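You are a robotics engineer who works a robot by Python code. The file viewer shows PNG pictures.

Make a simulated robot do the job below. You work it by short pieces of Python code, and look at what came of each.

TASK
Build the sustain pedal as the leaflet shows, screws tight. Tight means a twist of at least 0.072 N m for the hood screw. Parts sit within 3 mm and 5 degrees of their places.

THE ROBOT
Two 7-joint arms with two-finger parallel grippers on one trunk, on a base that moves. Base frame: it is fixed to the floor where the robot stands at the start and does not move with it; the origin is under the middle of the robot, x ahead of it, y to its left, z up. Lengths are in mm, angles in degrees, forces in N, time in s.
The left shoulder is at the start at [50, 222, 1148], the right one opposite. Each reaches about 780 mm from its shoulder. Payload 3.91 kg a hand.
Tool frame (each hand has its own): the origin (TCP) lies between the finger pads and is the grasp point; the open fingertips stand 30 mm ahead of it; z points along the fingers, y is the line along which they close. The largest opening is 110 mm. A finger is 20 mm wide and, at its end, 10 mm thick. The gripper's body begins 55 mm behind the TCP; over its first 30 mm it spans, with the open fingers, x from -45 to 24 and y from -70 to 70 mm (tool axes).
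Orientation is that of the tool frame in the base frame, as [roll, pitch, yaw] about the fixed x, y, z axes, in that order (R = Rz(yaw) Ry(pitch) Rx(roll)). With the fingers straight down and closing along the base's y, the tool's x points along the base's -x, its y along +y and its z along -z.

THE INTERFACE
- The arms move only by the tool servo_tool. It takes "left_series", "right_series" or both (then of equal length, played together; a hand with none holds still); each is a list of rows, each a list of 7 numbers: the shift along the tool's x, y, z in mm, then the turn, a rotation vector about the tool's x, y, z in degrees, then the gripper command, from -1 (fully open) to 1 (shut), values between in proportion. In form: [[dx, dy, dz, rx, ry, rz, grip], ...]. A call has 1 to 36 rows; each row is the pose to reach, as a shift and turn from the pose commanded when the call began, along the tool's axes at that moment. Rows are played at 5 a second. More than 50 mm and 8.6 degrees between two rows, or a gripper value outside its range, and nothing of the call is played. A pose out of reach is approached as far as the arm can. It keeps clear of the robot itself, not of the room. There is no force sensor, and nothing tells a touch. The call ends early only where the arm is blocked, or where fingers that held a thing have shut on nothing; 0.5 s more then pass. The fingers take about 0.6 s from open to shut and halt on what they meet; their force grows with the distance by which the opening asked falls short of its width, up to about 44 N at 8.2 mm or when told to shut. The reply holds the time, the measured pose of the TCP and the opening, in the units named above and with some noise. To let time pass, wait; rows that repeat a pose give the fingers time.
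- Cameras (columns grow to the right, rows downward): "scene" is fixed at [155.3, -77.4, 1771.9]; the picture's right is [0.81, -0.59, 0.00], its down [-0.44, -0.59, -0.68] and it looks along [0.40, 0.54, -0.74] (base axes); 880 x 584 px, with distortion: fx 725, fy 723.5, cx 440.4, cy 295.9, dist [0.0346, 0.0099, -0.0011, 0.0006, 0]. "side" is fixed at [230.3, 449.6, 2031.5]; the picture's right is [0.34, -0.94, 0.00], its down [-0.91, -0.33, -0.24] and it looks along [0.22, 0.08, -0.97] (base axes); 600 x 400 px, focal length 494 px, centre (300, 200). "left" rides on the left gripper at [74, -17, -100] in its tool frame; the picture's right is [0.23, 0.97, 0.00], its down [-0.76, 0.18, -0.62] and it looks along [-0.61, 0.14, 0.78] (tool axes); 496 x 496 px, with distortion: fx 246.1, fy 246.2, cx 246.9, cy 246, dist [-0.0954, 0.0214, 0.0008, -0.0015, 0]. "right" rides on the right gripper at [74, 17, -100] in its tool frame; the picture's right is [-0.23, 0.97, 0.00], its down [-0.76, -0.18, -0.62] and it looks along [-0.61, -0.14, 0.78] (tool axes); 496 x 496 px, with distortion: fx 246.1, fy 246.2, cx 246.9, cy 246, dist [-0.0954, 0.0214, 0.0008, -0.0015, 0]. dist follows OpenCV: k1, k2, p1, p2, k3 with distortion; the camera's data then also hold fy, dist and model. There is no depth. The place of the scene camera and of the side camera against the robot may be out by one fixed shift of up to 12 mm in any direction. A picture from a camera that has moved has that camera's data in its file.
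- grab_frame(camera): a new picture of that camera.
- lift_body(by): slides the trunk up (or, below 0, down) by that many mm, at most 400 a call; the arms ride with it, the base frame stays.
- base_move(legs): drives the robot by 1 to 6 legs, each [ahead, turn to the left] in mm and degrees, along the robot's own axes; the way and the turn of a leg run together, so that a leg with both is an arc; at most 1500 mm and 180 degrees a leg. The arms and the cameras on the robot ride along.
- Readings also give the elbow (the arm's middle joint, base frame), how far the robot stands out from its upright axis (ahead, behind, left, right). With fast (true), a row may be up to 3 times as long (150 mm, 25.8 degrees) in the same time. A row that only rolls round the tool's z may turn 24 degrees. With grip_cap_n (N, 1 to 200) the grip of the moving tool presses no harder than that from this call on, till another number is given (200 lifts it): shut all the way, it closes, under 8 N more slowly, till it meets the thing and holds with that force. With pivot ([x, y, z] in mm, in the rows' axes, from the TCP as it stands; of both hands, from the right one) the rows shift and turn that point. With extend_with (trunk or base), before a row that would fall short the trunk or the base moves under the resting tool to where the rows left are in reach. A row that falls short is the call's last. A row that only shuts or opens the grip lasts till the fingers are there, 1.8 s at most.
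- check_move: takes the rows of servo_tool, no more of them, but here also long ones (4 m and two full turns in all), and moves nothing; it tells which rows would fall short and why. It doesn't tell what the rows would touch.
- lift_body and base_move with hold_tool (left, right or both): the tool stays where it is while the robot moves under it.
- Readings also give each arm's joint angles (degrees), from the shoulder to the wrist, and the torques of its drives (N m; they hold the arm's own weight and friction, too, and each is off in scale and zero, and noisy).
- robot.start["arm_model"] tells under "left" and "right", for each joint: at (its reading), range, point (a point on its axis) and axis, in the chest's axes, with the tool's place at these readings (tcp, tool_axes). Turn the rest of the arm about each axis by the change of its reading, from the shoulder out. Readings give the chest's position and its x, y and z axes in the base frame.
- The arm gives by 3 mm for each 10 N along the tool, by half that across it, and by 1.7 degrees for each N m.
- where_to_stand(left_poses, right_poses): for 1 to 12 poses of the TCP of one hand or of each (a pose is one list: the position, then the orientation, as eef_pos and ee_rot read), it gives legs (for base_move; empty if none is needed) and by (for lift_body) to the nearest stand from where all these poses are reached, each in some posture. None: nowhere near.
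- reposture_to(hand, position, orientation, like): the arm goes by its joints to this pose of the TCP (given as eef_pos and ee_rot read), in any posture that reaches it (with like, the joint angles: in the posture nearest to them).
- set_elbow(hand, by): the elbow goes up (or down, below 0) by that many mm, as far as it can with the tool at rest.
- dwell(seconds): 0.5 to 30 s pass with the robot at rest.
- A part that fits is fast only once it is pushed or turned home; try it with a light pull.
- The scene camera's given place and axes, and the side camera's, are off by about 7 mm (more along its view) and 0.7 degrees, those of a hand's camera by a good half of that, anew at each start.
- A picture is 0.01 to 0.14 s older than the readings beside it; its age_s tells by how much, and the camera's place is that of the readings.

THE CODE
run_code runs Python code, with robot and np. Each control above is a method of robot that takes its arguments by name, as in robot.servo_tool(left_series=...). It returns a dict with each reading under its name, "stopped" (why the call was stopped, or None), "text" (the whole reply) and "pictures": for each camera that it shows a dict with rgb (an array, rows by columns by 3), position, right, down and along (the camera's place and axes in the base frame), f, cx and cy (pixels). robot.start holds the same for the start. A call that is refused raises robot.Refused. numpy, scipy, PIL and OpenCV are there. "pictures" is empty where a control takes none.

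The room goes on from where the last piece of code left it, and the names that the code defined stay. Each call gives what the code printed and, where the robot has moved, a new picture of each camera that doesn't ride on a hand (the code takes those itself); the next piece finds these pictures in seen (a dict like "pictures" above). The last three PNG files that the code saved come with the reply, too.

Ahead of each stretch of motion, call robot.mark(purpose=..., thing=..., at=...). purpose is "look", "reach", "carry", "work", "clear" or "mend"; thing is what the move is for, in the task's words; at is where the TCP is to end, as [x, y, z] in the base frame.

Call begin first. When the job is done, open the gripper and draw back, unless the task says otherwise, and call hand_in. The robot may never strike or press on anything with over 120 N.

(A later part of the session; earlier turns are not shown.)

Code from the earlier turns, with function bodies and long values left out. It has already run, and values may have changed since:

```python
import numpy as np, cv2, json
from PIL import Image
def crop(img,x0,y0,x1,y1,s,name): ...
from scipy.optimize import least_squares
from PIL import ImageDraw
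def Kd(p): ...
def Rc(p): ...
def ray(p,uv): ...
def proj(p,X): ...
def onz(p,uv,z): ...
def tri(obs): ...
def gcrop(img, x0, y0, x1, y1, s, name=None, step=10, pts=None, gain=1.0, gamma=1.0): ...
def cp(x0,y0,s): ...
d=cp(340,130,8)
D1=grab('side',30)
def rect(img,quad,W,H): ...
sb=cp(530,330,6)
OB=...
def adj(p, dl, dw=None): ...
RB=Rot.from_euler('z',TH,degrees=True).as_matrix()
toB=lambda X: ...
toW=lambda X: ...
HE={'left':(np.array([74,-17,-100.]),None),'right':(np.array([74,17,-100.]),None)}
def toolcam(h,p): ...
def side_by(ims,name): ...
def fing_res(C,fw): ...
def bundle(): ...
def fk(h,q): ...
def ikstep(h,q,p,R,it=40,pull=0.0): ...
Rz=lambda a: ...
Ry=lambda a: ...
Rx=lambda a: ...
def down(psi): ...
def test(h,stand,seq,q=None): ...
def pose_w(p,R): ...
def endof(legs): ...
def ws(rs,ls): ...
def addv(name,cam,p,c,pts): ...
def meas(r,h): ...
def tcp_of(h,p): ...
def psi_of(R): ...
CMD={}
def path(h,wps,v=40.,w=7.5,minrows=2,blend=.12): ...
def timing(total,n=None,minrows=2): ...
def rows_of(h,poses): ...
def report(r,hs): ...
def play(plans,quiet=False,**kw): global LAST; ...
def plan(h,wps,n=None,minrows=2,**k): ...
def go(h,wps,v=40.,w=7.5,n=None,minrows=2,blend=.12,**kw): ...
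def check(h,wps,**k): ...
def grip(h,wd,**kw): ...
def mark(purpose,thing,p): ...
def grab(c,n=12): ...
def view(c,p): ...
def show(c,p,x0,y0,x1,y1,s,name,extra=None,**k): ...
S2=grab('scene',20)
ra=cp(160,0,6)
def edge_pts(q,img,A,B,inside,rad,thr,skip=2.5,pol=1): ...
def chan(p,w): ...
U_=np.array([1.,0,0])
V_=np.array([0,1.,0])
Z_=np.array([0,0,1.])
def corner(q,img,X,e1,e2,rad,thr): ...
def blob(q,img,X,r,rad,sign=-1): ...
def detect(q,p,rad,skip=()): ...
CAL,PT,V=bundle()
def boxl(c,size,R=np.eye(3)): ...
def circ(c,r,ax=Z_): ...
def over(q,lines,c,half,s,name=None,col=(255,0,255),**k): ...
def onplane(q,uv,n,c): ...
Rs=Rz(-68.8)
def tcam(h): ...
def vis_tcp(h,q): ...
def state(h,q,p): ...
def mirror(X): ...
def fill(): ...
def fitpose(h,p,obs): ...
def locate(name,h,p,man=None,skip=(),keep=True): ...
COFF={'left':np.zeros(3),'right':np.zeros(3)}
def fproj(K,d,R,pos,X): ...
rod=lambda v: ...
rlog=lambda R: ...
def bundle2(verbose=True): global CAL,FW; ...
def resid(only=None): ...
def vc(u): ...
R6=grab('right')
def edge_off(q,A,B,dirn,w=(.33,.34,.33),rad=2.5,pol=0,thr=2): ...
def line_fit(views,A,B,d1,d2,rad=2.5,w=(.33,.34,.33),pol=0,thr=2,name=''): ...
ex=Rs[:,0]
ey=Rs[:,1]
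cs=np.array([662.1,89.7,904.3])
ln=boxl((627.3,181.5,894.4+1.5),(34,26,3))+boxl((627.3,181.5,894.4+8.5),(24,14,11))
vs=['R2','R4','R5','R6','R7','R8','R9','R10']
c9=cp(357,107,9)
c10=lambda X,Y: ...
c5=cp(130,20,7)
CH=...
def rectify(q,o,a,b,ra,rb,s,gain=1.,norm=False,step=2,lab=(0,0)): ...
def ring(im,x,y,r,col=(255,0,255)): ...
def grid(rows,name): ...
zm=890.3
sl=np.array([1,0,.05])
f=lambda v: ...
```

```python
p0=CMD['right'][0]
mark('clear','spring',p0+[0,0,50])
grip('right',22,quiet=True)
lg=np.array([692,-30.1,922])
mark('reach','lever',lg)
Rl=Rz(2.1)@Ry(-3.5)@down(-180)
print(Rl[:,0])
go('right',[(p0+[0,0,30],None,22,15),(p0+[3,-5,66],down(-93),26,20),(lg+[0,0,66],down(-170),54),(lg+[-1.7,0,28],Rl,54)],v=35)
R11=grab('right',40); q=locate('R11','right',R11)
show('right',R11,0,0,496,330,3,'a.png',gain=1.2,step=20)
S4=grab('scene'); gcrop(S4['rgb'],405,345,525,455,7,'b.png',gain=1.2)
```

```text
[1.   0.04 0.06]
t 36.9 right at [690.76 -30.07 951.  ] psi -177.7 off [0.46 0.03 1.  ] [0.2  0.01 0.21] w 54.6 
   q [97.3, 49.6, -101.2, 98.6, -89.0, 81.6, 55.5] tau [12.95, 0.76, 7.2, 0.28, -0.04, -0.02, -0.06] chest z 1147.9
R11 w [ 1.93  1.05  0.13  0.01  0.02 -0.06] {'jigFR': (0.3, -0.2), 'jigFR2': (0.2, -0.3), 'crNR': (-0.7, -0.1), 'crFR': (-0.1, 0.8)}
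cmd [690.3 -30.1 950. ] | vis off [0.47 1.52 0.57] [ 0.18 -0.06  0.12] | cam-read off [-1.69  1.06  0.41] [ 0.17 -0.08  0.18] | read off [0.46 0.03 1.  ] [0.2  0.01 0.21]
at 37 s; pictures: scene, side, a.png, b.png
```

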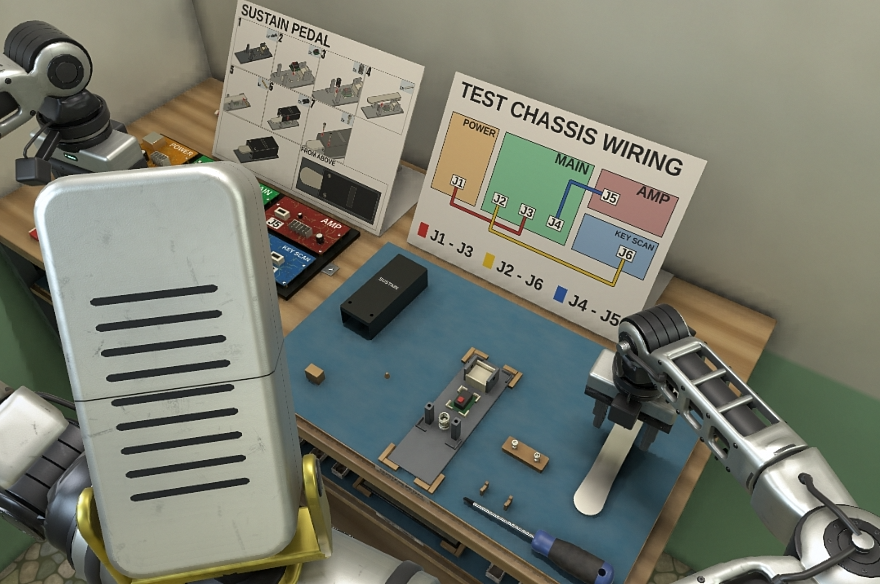

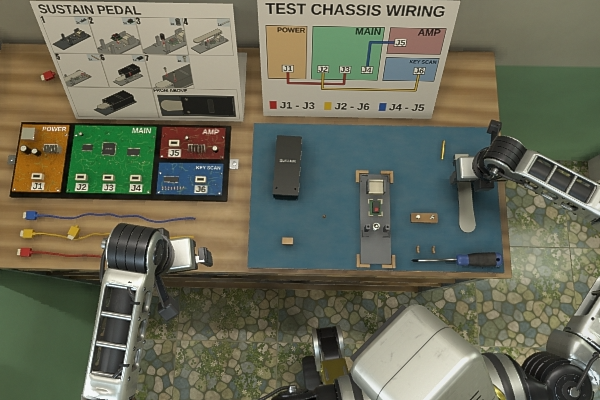

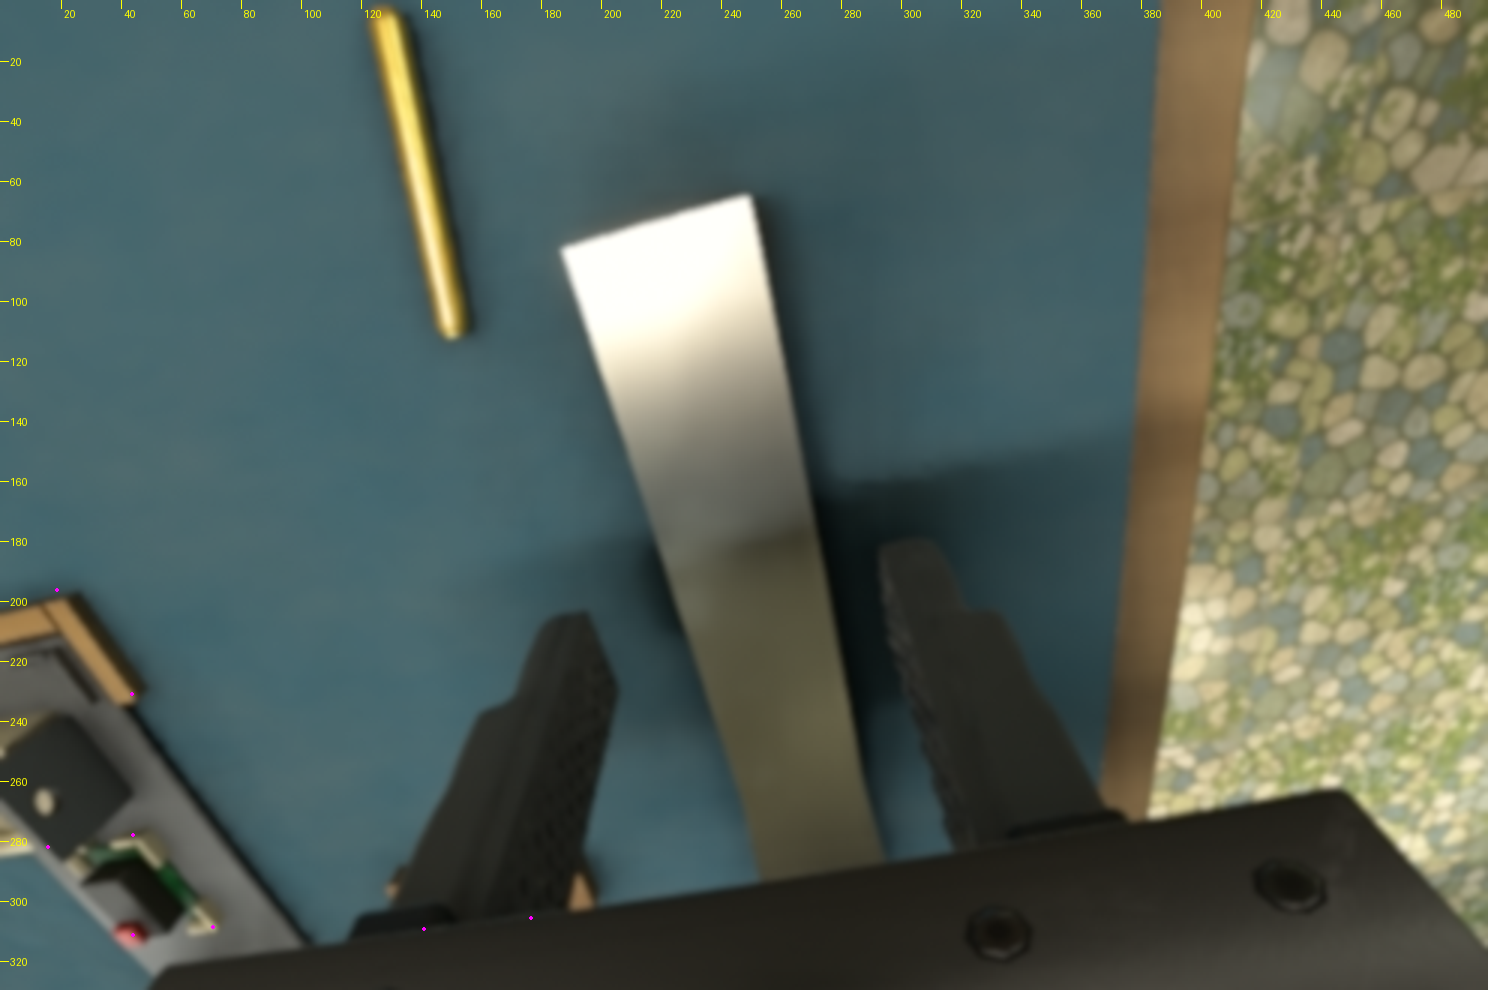

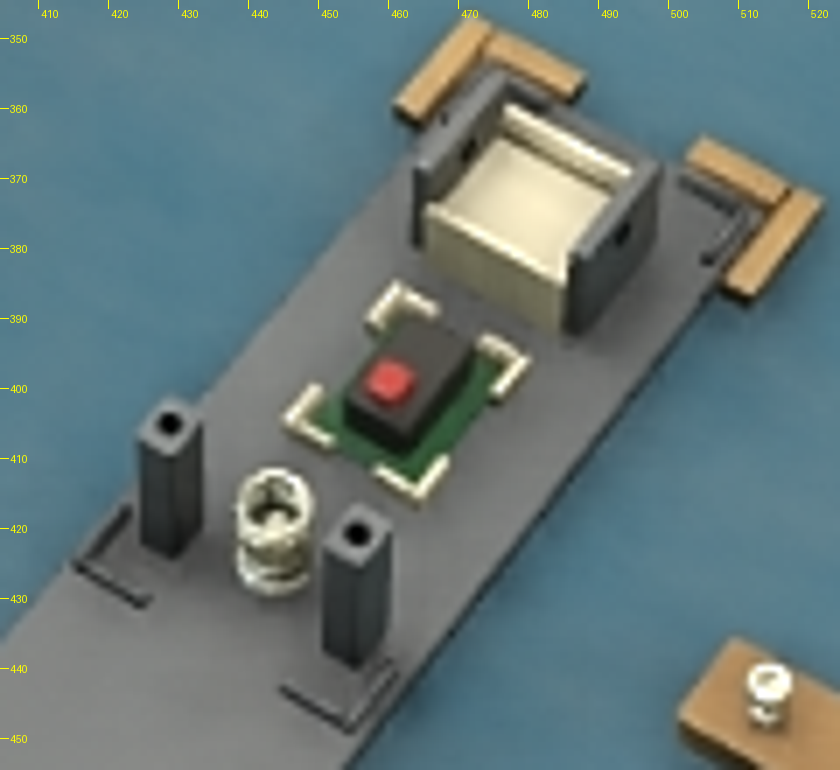

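```python
bundle2()
state('right',V['R11'],R11)
def fit_model(views,model,x0,sig,rads=(3,1.5,1.2),verbose=True):
    """model(x)-> dict name:(A,B,inside,channel,pol,thr); views: dict view-> edge names or None"""
    x=np.array(x0,float)
    for rad in rads:
        E=model(x); data=[]
        for v,names in views.items():
            q=V[v]
            for n in (names or E):
                A,B,ins,w,pol,thr=E[n]; pts,k=edge_pts(q,chan(q,w),A,B,ins,rad,thr,skip=1.,pol=pol)
                if len(pts)>=2: data.append((v,n,toB(ray(q,pts)),toB(q['position']),q['f']))
        def res(x,split=False):
            E=model(x); r=[]
            for v,n,ry,o,f in data:
                A,B,ins=E[n][:3]; nn=np.cross(A-o,B-o); nn/=np.linalg.norm(nn)
                r.append(-ry@nn*f*np.sign(nn@ins))
            if split: return r
            return np.concatenate([a/.25/max(1,np.sqrt(len(a)/6)) for a in r]+[(x-x0)/sig])
        x=least_squares(res,x,loss='soft_l1',f_scale=.7).x
    if verbose: print(x); print('; '.join('%s %s %d %.2f/%.2f'%(dd[0],dd[1],len(r),np.median(r),r.std()) for dd,r in zip(data,res(x,True))))
    return x
LUM=(.5,.5,0)
def lever(x):
    o=x[:3]; R=Rz(x[3])@Ry(x[4])@Rx(x[5]); w=x[6]/2; P=lambda a,b: o+R@[a,b,0]; E={}
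    E['end']=(P(0,-w+2),P(0,w-2),-R[:,0],LUM,1,4)
    for i,(a,b) in enumerate(((-2,-30),(-30,-58),(-82,-128))):
        E['L%d'%i]=(P(a,w),P(b,w),-R[:,1],LUM,1,4); E['R%d'%i]=(P(a,-w),P(b,-w),R[:,1],LUM,1,4)
    E['toe']=(P(-x[7],-3),P(-x[7],3),R[:,0],LUM,1,4)
    return E
xl=fit_model({'R11':['end','L0','R0','L1','R1','L2','R2'],'S':['end','L0','R0','L1','R1','L2','R2'],'S2':['toe'],'D1':None,'R1':['toe','L2','R2'],'R0':['toe','L2','R2'],'R2':['L2']},lever,np.array([762,-27.5,906,2.1,-3.5,0,32,190.]),np.array([5,5,5,2,2,.01,1,3]))
print('saddle',edge_off(V['R5'],(662.8,170,910),(662.8,193,910),U_,pol=-1),edge_off(V['R10'],(687.4,170,910),(687.4,190,910),U_,pol=1),edge_off(V['R9'],(687.4,170,910),(687.4,190,910),U_,pol=1),edge_off(V['R4'],(687.4,168,910),(687.4,180,910),U_,pol=1),edge_off(V['R7'],(662.8,170,910),(662.8,193,910),U_,pol=-1))
line_fit(['R2','R4','R5','R6','R7','R8','R9','R10'],(658.8,168,914),(658.8,180,914),U_,Z_,pol=-1,name='near lip',thr=8)
line_fit(['R2','R4','R5','R6','R7','R8','R9','R10'],(691.5,168,914),(691.5,180,914),U_,Z_,pol=1,name='far lip',thr=8)
side_by([ring(rectify(V['R11'],(0,162.3,0),U_,Z_,(655,696),(890,930),14,gain=1.6,step=5),675.1,917,3.4),rectify(V['R11'],(0,0,zm+3),U_,V_,(745,808),(2,24),14,step=5)],'a.png')
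```

```text
chi2 254 of 348 L [-2.44  1.34 -3.03 -0.06  0.05  0.08] R [ 1.54  0.56  5.78 -0.23 -0.46 -0.02] fw [-0.26  0.88  0.04] coff {'left': array([-0., -0., -0.]), 'right': array([-0.23, -0.17,  0.21])}
cmd [690.3 -30.1 950. ] | vis off [0.41 0.97 0.52] [ 0.21 -0.03  0.13] | cam-read off [-1.69  1.06  0.41] [ 0.17 -0.08  0.18] | read off [0.46 0.03 1.  ] [0.2  0.01 0.21]
[761.13 -27.59 907.84   2.31  -3.19  -0.    32.49 189.53]
R11 end 56 -0.00/0.06; R11 L0 56 0.15/0.05; R11 R0 58 -0.07/0.08; R11 L1 45 0.01/0.06; R11 R1 47 -0.25/0.07; R11 L2 49 0.08/0.08; R11 R2 50 -0.12/0.06; S end 20 -0.05/0.09; S L0 15 -0.57/0.04; S R0 15 0.37/0.11; S L1 16 -0.56/0.08; S R1 16 0.43/0.04; S L2 29 -0.45/0.06; S R2 29 0.33/0.04; S2 toe 3 -0.06/0.07; D1 end 10 0.08/0.06; D1 L0 10 0.04/0.11; D1 R0 10 0.05/0.12; D1 L1 10 0.07/0.10; D1 R1 10 0.02/0.12; D1 L2 18 0.14/0.11; D1 R2 18 -0.03/0.11; R1 toe 2 0.31/0.05; R1 L2 24 0.45/0.04; R1 R2 24 0.18/0.05; R0 toe 2 -0.04/0.00; R0 L2 16 0.11/0.03; R0 R2 16 0.06/0.09; R2 L2 44 -0.08/0.06
saddle [1.14 0.3  0.04 1.  ] [-1.26  0.3   0.04  1.  ] [-1.05  0.36  0.04  1.  ] [-0.68  0.09  0.02  0.95] [1.6  0.01 0.01 0.35]
near lip [658.64 174.   914.69] {'R2': -0.14, 'R4': 0.01, 'R5': 0.13, 'R6': -0.06, 'R9': 0.04, 'R10': 0.04}
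far lip [691.94 174.   914.72] {'R2': -0.11, 'R4': 0.12, 'R5': 0.09, 'R6': -0.06, 'R7': 0.03, 'R8': -0.04, 'R9': -0.11, 'R10': 0.04}
at 37 s; pictures: a.png
```

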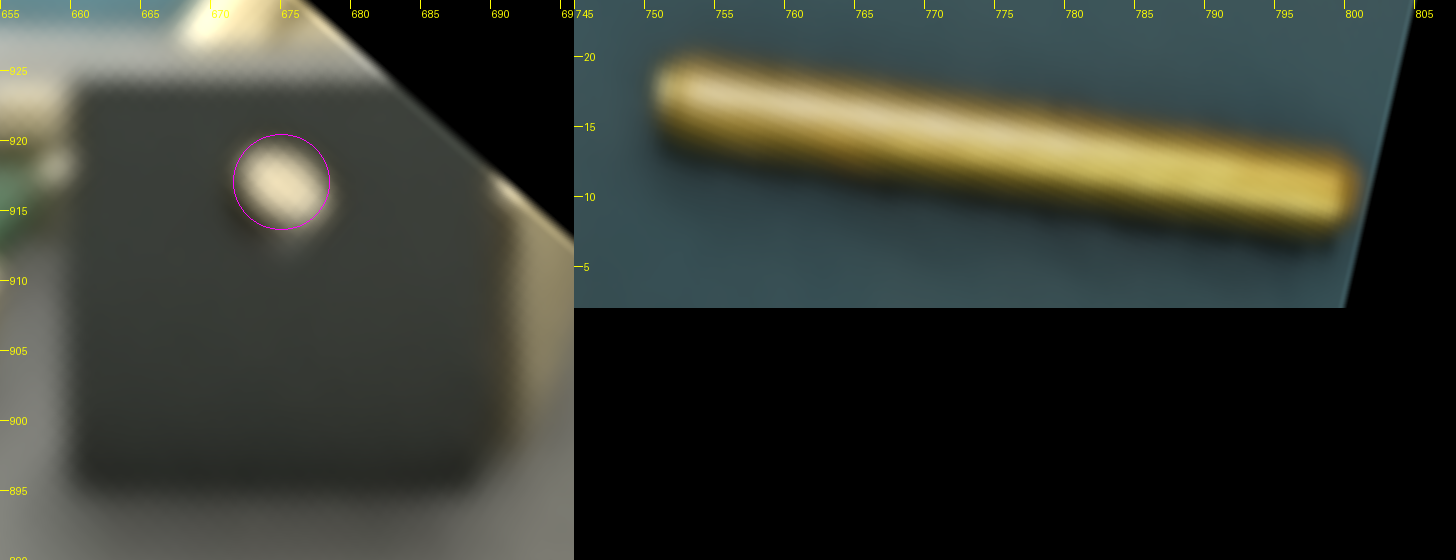

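```python
RL=Rz(xl[3])@Ry(xl[4]); Rl=RL@down(-180)
tg=xl[:3]+RL@[-70,0,19]-[.2,.6,.3]; print(tg)
go('right',[(tg,Rl,44)],v=16,quiet=True)
grip('right',0,grip_cap_n=35)
R12=grab('right',30); q=locate('R12','right',R12)
x2=fit_model({'R12':['end','L0','R0','L1','R1']},lever,xl,np.array([2,2,.01,2,.01,.01,1,.1]))
pv,Rv=vis_tcp('right',q); LT=Rv.T@(x2[:3]-pv); LR=Rv.T@Rz(x2[3])@Ry(x2[4]); print(LT,rlog(LR@down(-180)))
Rp=down(-180.17); tgt=np.array([686.7,vc(686.7),924.6])-Rp@LT; print(tgt)
p0=CMD['right'][0]
mark('carry','lever',tgt)
go('right',[(p0+[0,0,64],Rp,0),(tgt+[0,0,48],Rp,0),(tgt+[0,0,22],Rp,0)],v=28)
R13=grab('right',30); q=locate('R13','right',R13,skip=('crFL','crFR','crNL','crNR'))
show('right',R13,60,0,440,330,3.5,'a.png',gain=1.2,step=20)
```

```text
[690.04 -31.04 922.62]
t 38.7 right at [689.38 -31.93 923.4 ] psi -177.8 off [-0.66 -0.88  0.78] [-0.2  -0.02 -0.12] w 31.5 
   q [94.2, 49.3, -102.3, 98.0, -91.3, 78.9, 55.5] tau [13.55, 0.29, 7.47, 0.25, 0.16, 0.1, -0.14] chest z 1147.9
R12 w [ 2.36  0.22 -0.29  0.   -0.   -0.02] {'jigFR2': (0.1, -0.4), 'crFR': (-0.1, 0.3)}
cmd [690.04 -31.04 922.62] | vis off [ 0.49 -0.72  0.37] [-0.12 -0.03 -0.08] | cam-read off [-1.82 -0.19  0.66] [-0.12 -0.02 -0.06] | read off [-0.66 -0.88  0.78] [-0.2  -0.02 -0.12]
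[761.21 -28.96 907.84   2.24  -3.19  -0.    32.53 189.53]
R12 end 70 -0.01/0.06; R12 L0 68 0.10/0.07; R12 R0 71 0.11/0.09; R12 L1 53 -0.11/0.07; R12 R1 55 -0.09/0.11
[69.78 -0.08 19.09] [ 0.12 -0.02 -0.  ]
[616.92 181.51 943.69]
t 41.9 right at [618.03 181.01 964.7 ] psi 180.0 off [ 1.11 -0.5  -0.99] [ 0.   -0.    0.17] w 31.5 
   q [97.2, 16.6, -97.6, 92.0, -83.3, 84.3, 83.6] tau [15.3, 0.98, 7.74, -0.28, 0.13, 0.08, -0.15] chest z 1148.0
R13 w [ 1.04  0.18  0.57  0.   -0.04 -0.  ] {'blkNR': (-0.5, -0.2), 'jigNL2': (0.0, 0.1), 'blkNL': (0.0, -0.3), 'jigFR2': (0.0, 0.2), 'blkFR': (-0.2, 0.1), 'jigFL': (-0.1, -0.1), 'jigFL2': (0.0, 0.2), 'jigFL3': (-0.2, -0.1), 'blkFL': (0.5, 0.0), 'postL': (0.8, -0.1)}
cmd [616.92 181.51 965.69] | vis off [ 0.44 -0.94 -0.51] [-0.05  0.1   0.22] | cam-read off [-0.67 -0.77 -1.03] [-0.04  0.13  0.22] | read off [ 1.11 -0.5  -0.99] [ 0.   -0.    0.17]
at 42 s; pictures: scene, side, a.png
```

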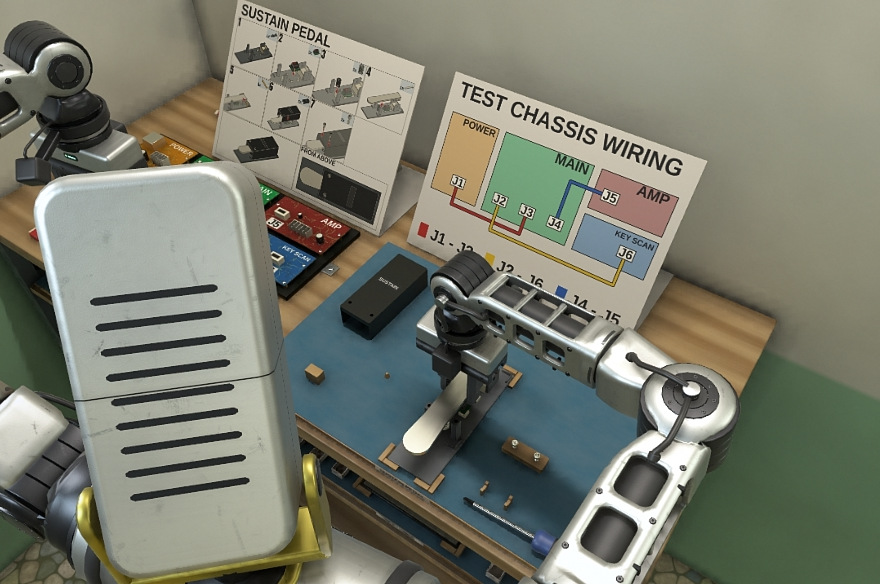

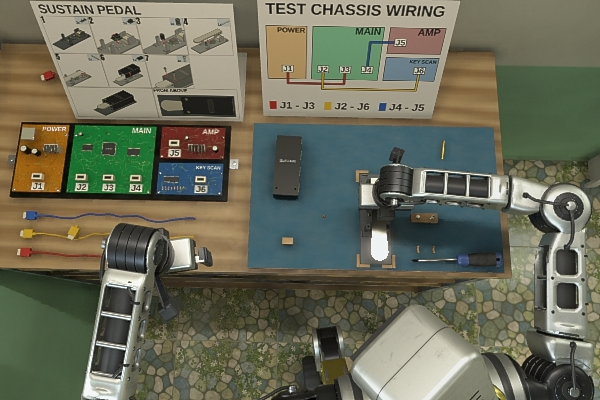

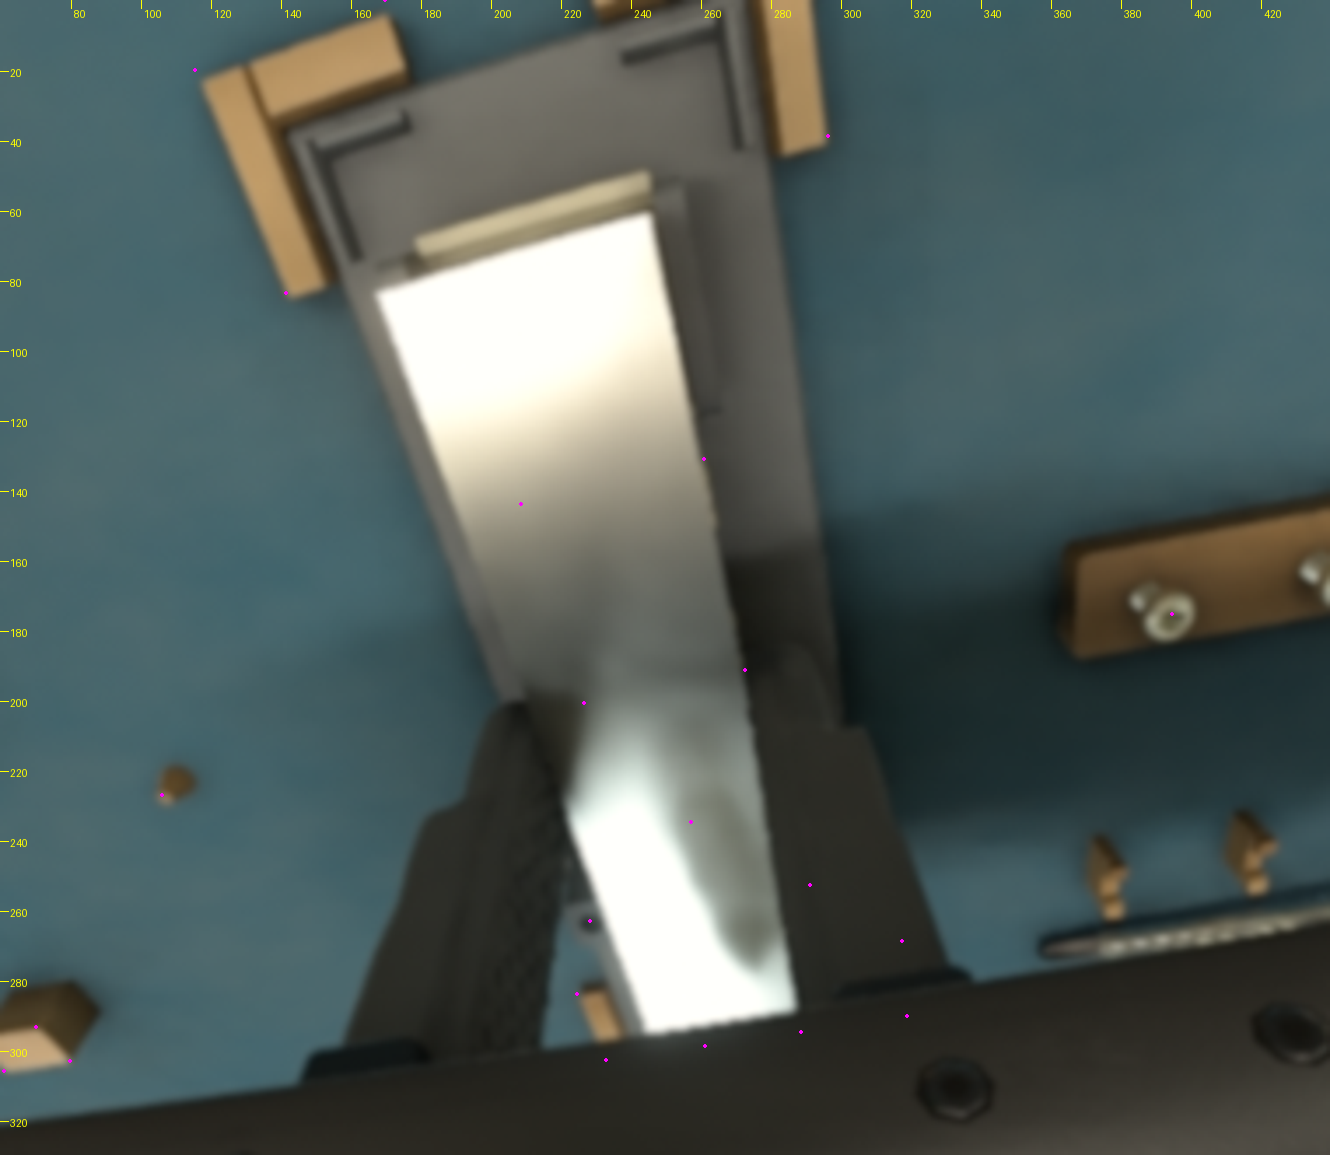

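```python
pv,Rv=vis_tcp('right',V['R13']); c=pv+Rv@LT; print('expected',c)
x3=fit_model({'R13':['end','L0','R0','R1']},lever,np.r_[c,0,0,0,32.53,189.5],np.array([2,2,2,2,.5,.01,.05,.1]))
assert np.abs(x3[:3]-c).max()<1.5
p0=CMD['right'][0]; dxy=np.array([686.6,vc(686.6),0])-x3[:3]*[1,1,0]; print(dxy)
go('right',[(p0+dxy*[.8,.75,0]+[0,0,-4],Rp,0),(p0+dxy*[.8,.75,0]+[0,0,-22.4],Rp,0)],v=5)
R14=grab('right',30); R14['nocmd']=True; q=locate('R14','right',R14,skip=('crFL','crFR','crNL','crNR'))
pv,Rv=vis_tcp('right',q); c=pv+Rv@LT; print('expected',c)
x4=fit_model({'R14':['end','L0','R0','R1']},lever,np.r_[c,0,0,0,32.53,189.5],np.array([2,2,3,2,2,.01,.05,.1]))
S5=grab('scene')
side_by([gcrop(R14['rgb'],120,20,320,310,3,step=20),gcrop(S5['rgb'],380,345,525,490,6,gain=1.2)],'a.png')
```

```text
expected [687.11 180.69 945.98]
[687.1  180.69 946.14   0.14  -0.07   0.    32.53 189.5 ]
R13 end 70 -0.01/0.08; R13 L0 68 0.01/0.07; R13 R0 71 -0.03/0.16; R13 R1 55 -0.03/0.32
[-0.5  0.7  0. ]
t 43.5 right at [616.82 183.02 944.1 ] psi 179.8 off [0.29 0.98 0.81] [-0.1  -0.1  -0.03] w 31.5 
   q [95.1, 16.2, -99.0, 91.9, -85.5, 82.3, 84.1] tau [13.24, 0.24, 7.18, 0.86, 0.77, 0.1, -0.16] chest z 1148.1
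R14 w [ 1.6  -1.93 -0.87 -0.03 -0.04  0.1 ] {'blkNR': (1.3, 1.3), 'jigFR2': (-0.0, 0.1), 'blkFR': (-0.3, -0.1), 'jigFL': (-0.1, -0.3), 'jigFL2': (0.1, 0.0), 'blkFL': (0.5, -0.1), 'postL': (-0.4, -0.1)}
cmd [616.53 182.04 943.29] | vis off [ 0.65 -0.1   0.48] [ 0.07 -0.22  0.09] | cam-read off [-0.24  2.44  1.4 ] [ 0.11 -0.19 -0.01] | read off [0.29 0.98 0.81] [-0.1  -0.1  -0.03]
expected [687.03 181.95 924.95]
[687.   181.89 925.39  -0.19  -1.85   0.    32.53 189.5 ]
R14 end 70 0.01/0.05; R14 L0 68 0.02/0.09; R14 R0 71 0.05/0.12; R14 R1 36 0.02/0.15
at 43 s; pictures: scene, side, a.png
```

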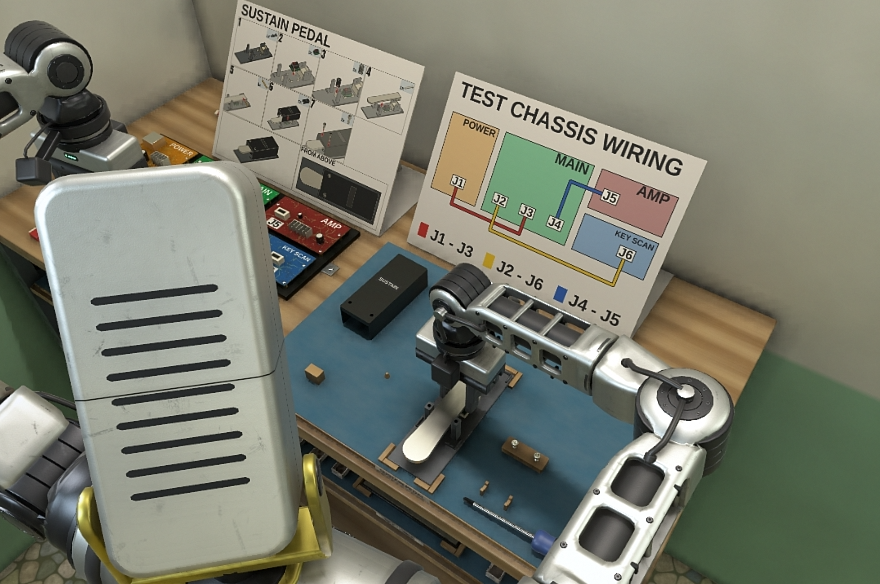

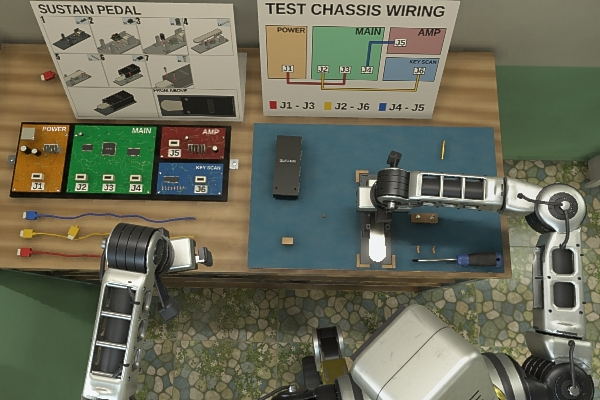

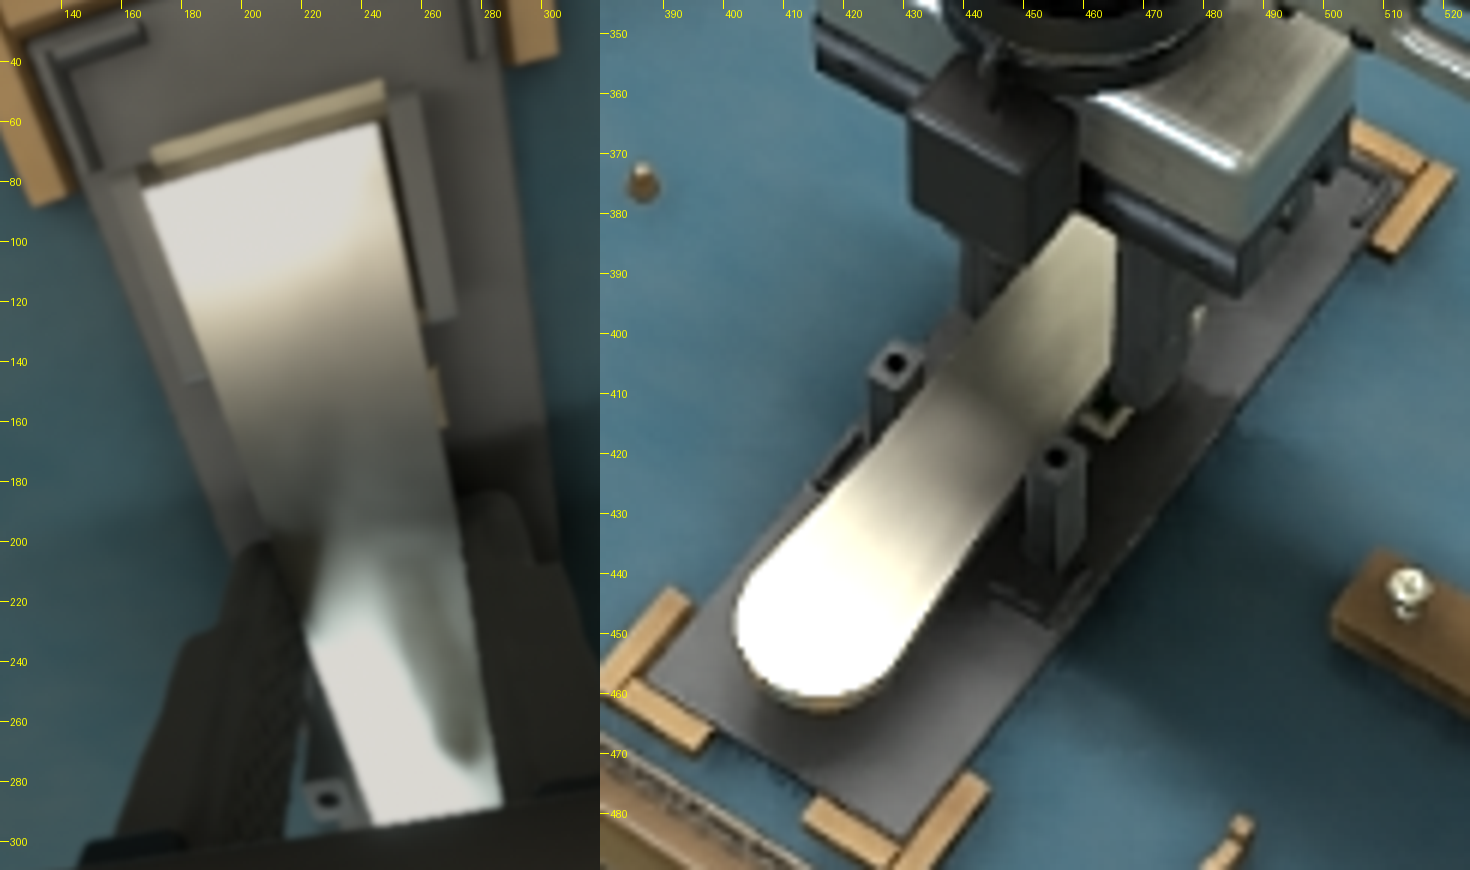

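```python
OB['blkNR'].pop('R14',None)
ra_,rb_=toB(ray(V['S'],[625.5,346.5])),toB(ray(V['S'],[707,160.5])); nn=np.cross(ra_,rb_); cc=nn@toB(V['S']['position'])
E_=onplane(V['D'],[[432,118],[461,0]],nn,cc); print('board edge',E_)
u1010=np.interp(1010,E_[:,2],E_[:,0]); print(u1010); assert u1010>880
def pinm(x):
    o=x[:3]; R=Rz(x[3])@Ry(x[4]); return o,R
def pin_model(cam):
    def m(x):
        o,R=pinm(x); a=R[:,0]; E={}; G=(1,0,-1)
        for v in cam:
            n=np.cross(a,o-toB(V[v]['position'])); n/=np.linalg.norm(n)
            for sg in (1,-1): E['%s%+d'%(v,sg)]=(o+a*cam[v][0]+sg*n*x[5],o+a*cam[v][1]+sg*n*x[5],-sg*n,G,1,3)
        b=R[:,1]
        E['tip']=(o+a*x[6]/2-b*1.6,o+a*x[6]/2+b*1.6,-a,G,1,3); E['tail']=(o-a*x[6]/2-b*1.6,o-a*x[6]/2+b*1.6,a,G,1,3)
        return E
    return m
xp=fit_model({'R11':['R11+1','R11-1','tail'],'R12':['R12+1','R12-1','tail']},pin_model({'R11':(-22,22),'R12':(-22,12)}),np.array([776,13.7,zm+3,-7.9,0,3,50]),np.array([2,2,.01,2,.01,.5,.01]),rads=(2.5,1.5))
Rpin=down(-180+xp[3]); pg=xp[:3]+Rz(xp[3])@[-23,0,27.3]; print(pg)
p0=CMD['right'][0]
mark('clear','lever',p0+[0,0,40])
play({'right':[(p0+[0,0,.5],Rp,44)]},quiet=True)
mark('reach','pin',pg)
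go('right',[(p0+[0,0,42],None,44,20),(pg+[-10,10,58],Rpin,20),(pg+[0,0,16],Rpin,18,20)],v=35)
R15=grab('right',30); q=locate('R15','right',R15,skip=('crFL','crNL','postL'))
show('right',R15,0,0,496,330,3,'a.png',gain=1.2,step=20)
S6=grab('scene'); gcrop(S6['rgb'],380,345,525,490,6,'b.png',gain=1.1)
```

```text
board edge [[ 859.26   33.25  891.09]
 [1008.76   32.84 1149.25]]
928.1227363005177
[775.81  13.75 893.3   -8.31  -0.     2.56  50.  ]
R11 R11+1 97 0.36/0.21; R11 R11-1 96 -0.01/0.16; R11 tail 4 0.10/0.06; R12 R12+1 89 -0.18/0.13; R12 R12-1 87 -0.08/0.16; R12 tail 5 -0.03/0.04
[753.05  17.08 920.6 ]
t 46.9 right at [752.19  16.56 937.6 ] psi 171.8 off [-0.86 -0.52  1.  ] [-0.08  0.11  0.11] w 19.2 
   q [93.2, 32.9, -99.9, 73.0, -84.9, 83.2, 56.7] tau [16.19, 0.17, 6.99, 0.29, 0.04, 0.01, -0.12] chest z 1148.5
R15 w [-0.64 -0.05 -0.64 -0.   -0.    0.01] {'jigFR': (0.1, 0.1), 'jigFR2': (-0.4, -0.2), 'jigFR3': (0.5, -0.1), 'jigFL': (0.3, 0.1), 'jigFL3': (-0.7, 0.2)}
cmd [753.05  17.08 936.6 ] | vis off [-0.56  0.15 -2.11] [-0.06  0.21  0.14] | cam-read off [ 0.07  0.   -1.46] [-0.06  0.21  0.12] | read off [-0.86 -0.52  1.  ] [-0.08  0.11  0.11]
at 47 s; pictures: scene, side, a.png, b.png
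```

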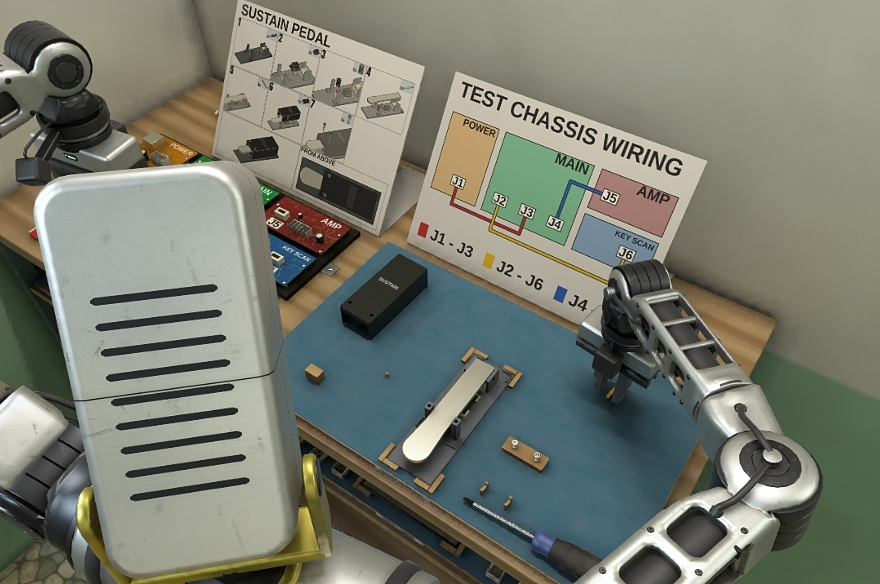

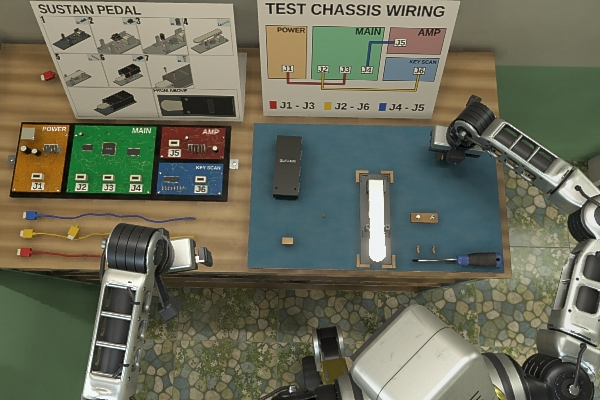

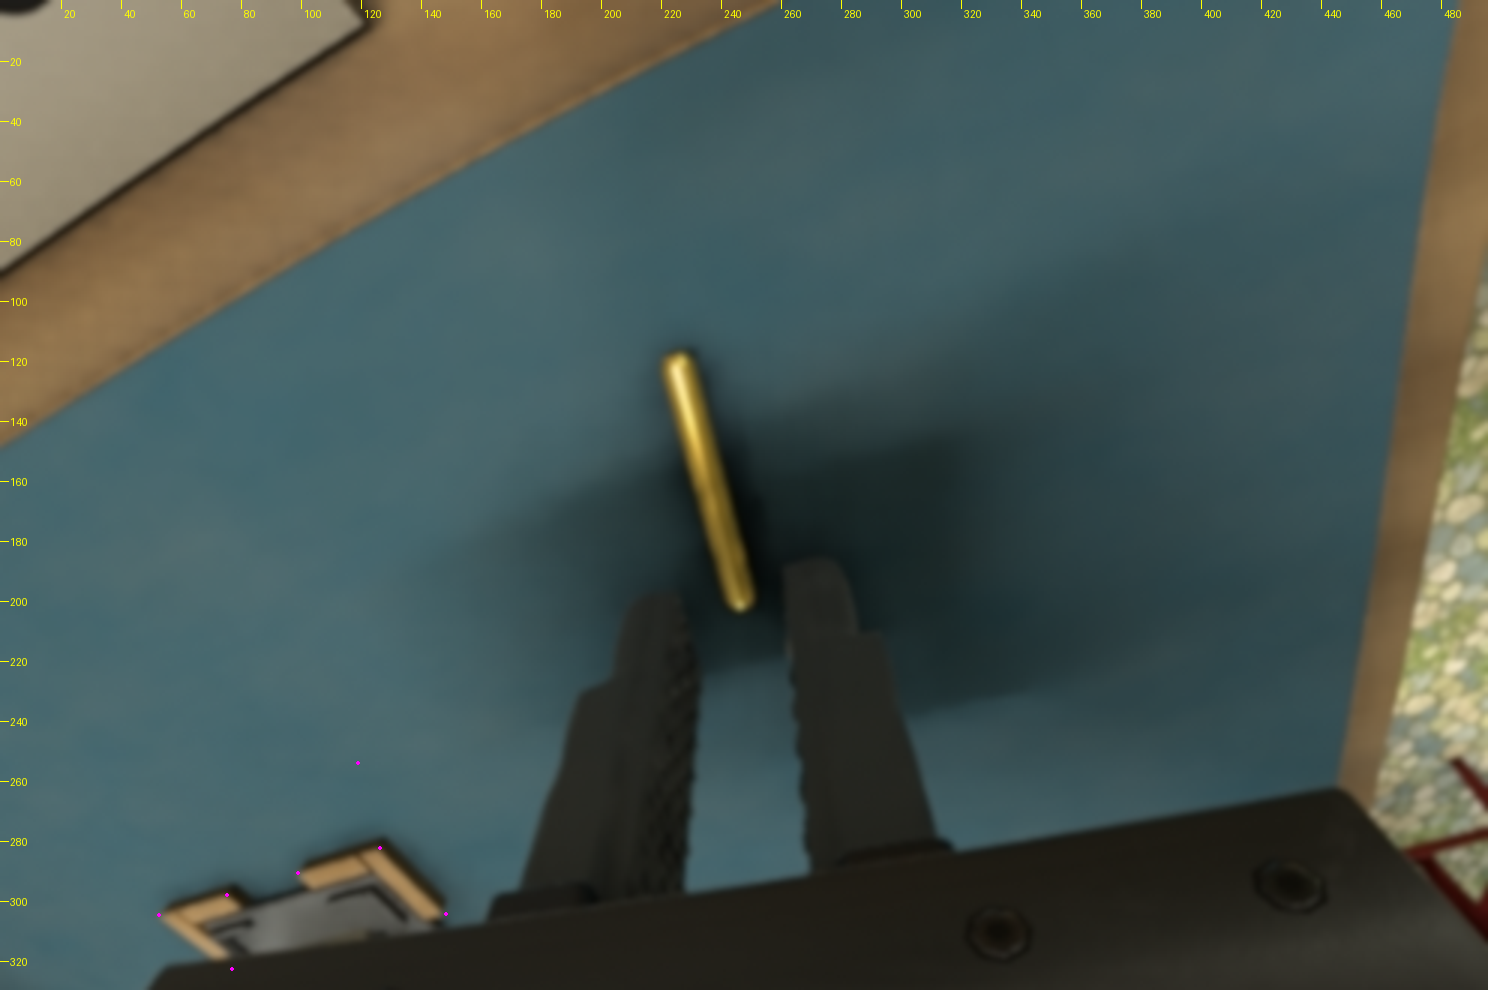

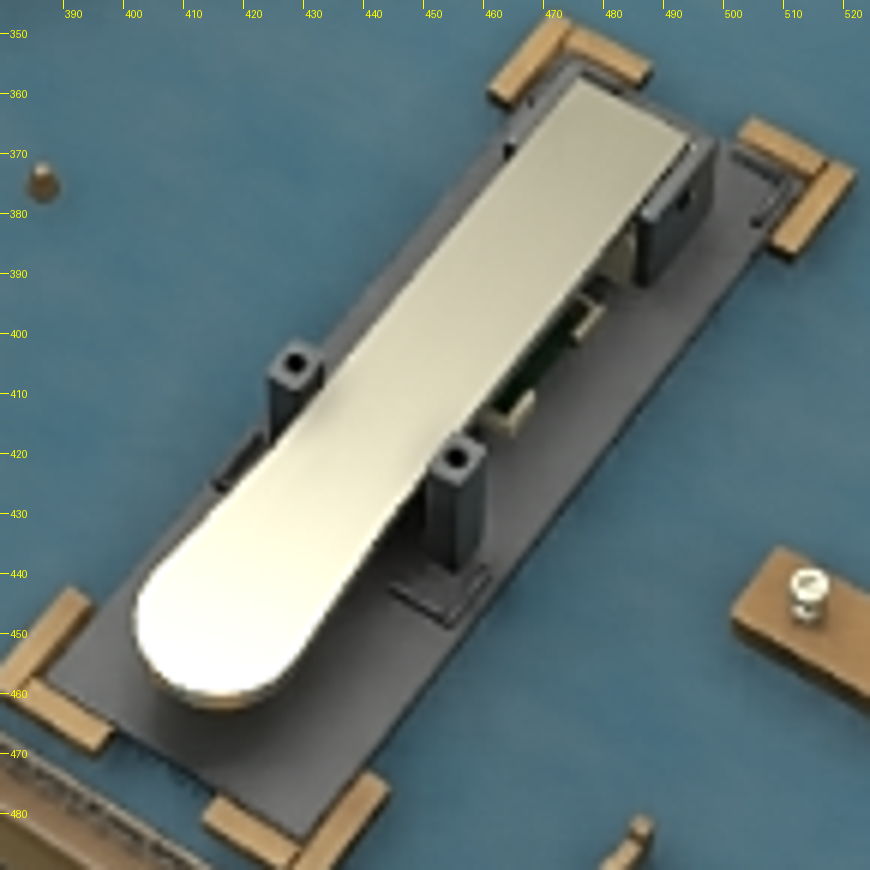

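```python
def fitpose(h,p,obs):
    X=np.array([PT[n] for n in obs]).reshape(-1,3); uv=np.array(list(obs.values())).reshape(-1,2); R0_=Rc(p)
    def f(w):
        Rt=rod(w[3:])@R0_@HE[h][1].T; pt=toB(p['position']+w[:3]-Rt@HE[h][0]); Rt=RB.T@Rt
        return np.r_[((proj(adj(p,CAL[h],w),X)-uv)/.25).ravel(),w/[.9,.9,.9,.07,.07,.07],(pt-p['meas'][0])/.9,rlog(Rt@p['meas'][1].T)/.07,(pt-p['cmd'][0]-COFF[h])/([.6,.6,.35] if not p.get('nocmd') else [30,30,30])]
    w=least_squares(f,np.zeros(6),loss='soft_l1',f_scale=2).x
    return adj(p,CAL[h],w),w
q=locate('R15','right',R15,skip=('crFL','crNL','postL'))
xq=fit_model({'R15':None},pin_model({'R15':(-22,22)}),xp,np.array([2,2,.01,2,.01,.5,2]),rads=(2.5,1.5))
pv,Rv=vis_tcp('right',q); p0=CMD['right'][0]
pg=xq[:3]+Rz(xq[3])@[-23,0,0]-(pv-p0); pg[2]=920.5; print(pg)
go('right',[(pg,Rpin,14)],v=8)
R16=grab('right',20); q=locate('R16','right',R16,skip=('crFL','crNL','postL'),keep=False)
fit_model({'R16':None},pin_model({'R16':(-22,22)}),xq,np.array([2,2,.01,2,.01,.5,2]),rads=(2.5,1.5))
grip('right',0,grip_cap_n=30)
R17=grab('right',30); q=locate('R17','right',R17,skip=('crFL','crNL','postL'),keep=False)
xr=fit_model({'R17':['R17+1','R17-1','tip']},pin_model({'R17':(-10,22)}),xq,np.array([2,2,.01,2,.01,.5,.01]),rads=(2.5,1.5))
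side_by([gcrop(p['rgb'],195,110,285,250,5.5,gain=1.7) for p in (R15,R16,R17)],'a.png')
```

```text
R15 w [-0.1  -0.6   0.39 -0.04 -0.08  0.  ] {'jigFR': (0.1, 0.1), 'jigFR2': (-0.5, -0.4), 'jigFR3': (0.6, -0.2), 'jigFL': (0.6, 0.0), 'jigFL3': (-0.5, 0.2)}
cmd [753.05  17.08 936.6 ] | vis off [-0.12 -0.63 -1.18] [-0.12  0.15  0.13] | cam-read off [ 0.07  0.   -1.46] [-0.06  0.21  0.12] | read off [-0.86 -0.52  1.  ] [-0.08  0.11  0.11]
[775.38  13.65 893.3   -8.05   0.     2.86  49.8 ]
R15 R15+1 74 0.00/0.21; R15 R15-1 74 0.03/0.19; R15 tip 5 0.02/0.05
[752.72  17.51 920.5 ]
t 48.2 right at [751.25  17.52 921.6 ] psi 171.8 off [-1.47  0.01  1.1 ] [-0.08  0.11  0.11] w 13.3 
   q [91.8, 32.8, -100.3, 73.1, -85.8, 81.6, 56.9] tau [15.19, 1.04, 6.47, -0.02, -0.03, -0.02, -0.12] chest z 1148.5
R16 w [ 0.88 -0.27 -0.99  0.03 -0.02  0.03] {'jigFR': (-0.1, 0.0), 'jigFR3': (0.3, -0.2), 'jigFL': (0.4, 0.0), 'jigFL3': (-0.7, 0.3)}
cmd [752.72  17.51 920.5 ] | vis off [-1.65 -0.03  0.53] [-0.1   0.13  0.12] | cam-read off [-2.42  0.51  1.54] [-0.12  0.16  0.09] | read off [-1.47  0.01  1.1 ] [-0.08  0.11  0.11]
[775.15  13.72 893.3   -8.54   0.     2.79  49.68]
R16 R16+1 81 -0.03/0.26; R16 R16-1 81 -0.05/0.32; R16 tip 5 0.02/0.06
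t 49.4 right at [751.41  17.68 921.6 ] psi 171.8 off [-1.31  0.17  1.1 ] [ 0.   -0.    0.11] w 4.9 
   q [91.8, 32.9, -100.3, 73.3, -85.8, 81.5, 57.0] tau [14.76, 0.92, 6.03, 0.16, 0.08, 0.2, -0.1] chest z 1148.5
R17 w [ 0.69  0.1  -1.16 -0.01 -0.06 -0.05] {'jigFR': (-0.2, 0.1), 'jigFR3': (0.4, -0.1), 'jigFL': (0.4, -0.1), 'jigFL3': (-0.8, 0.2)}
cmd [752.72  17.51 920.5 ] | vis off [-1.2   0.05  0.5 ] [0.02 0.04 0.2 ] | cam-read off [-2.    0.17  1.74] [0.05 0.09 0.25] | read off [-1.31  0.17  1.1 ] [ 0.   -0.    0.11]
[775.52  14.09 893.3   -8.44   0.     2.84  49.8 ]
R17 R17+1 61 -0.04/0.28; R17 R17-1 61 -0.08/0.23; R17 tip 5 0.00/0.05
at 49 s; pictures: scene, side, a.png
```

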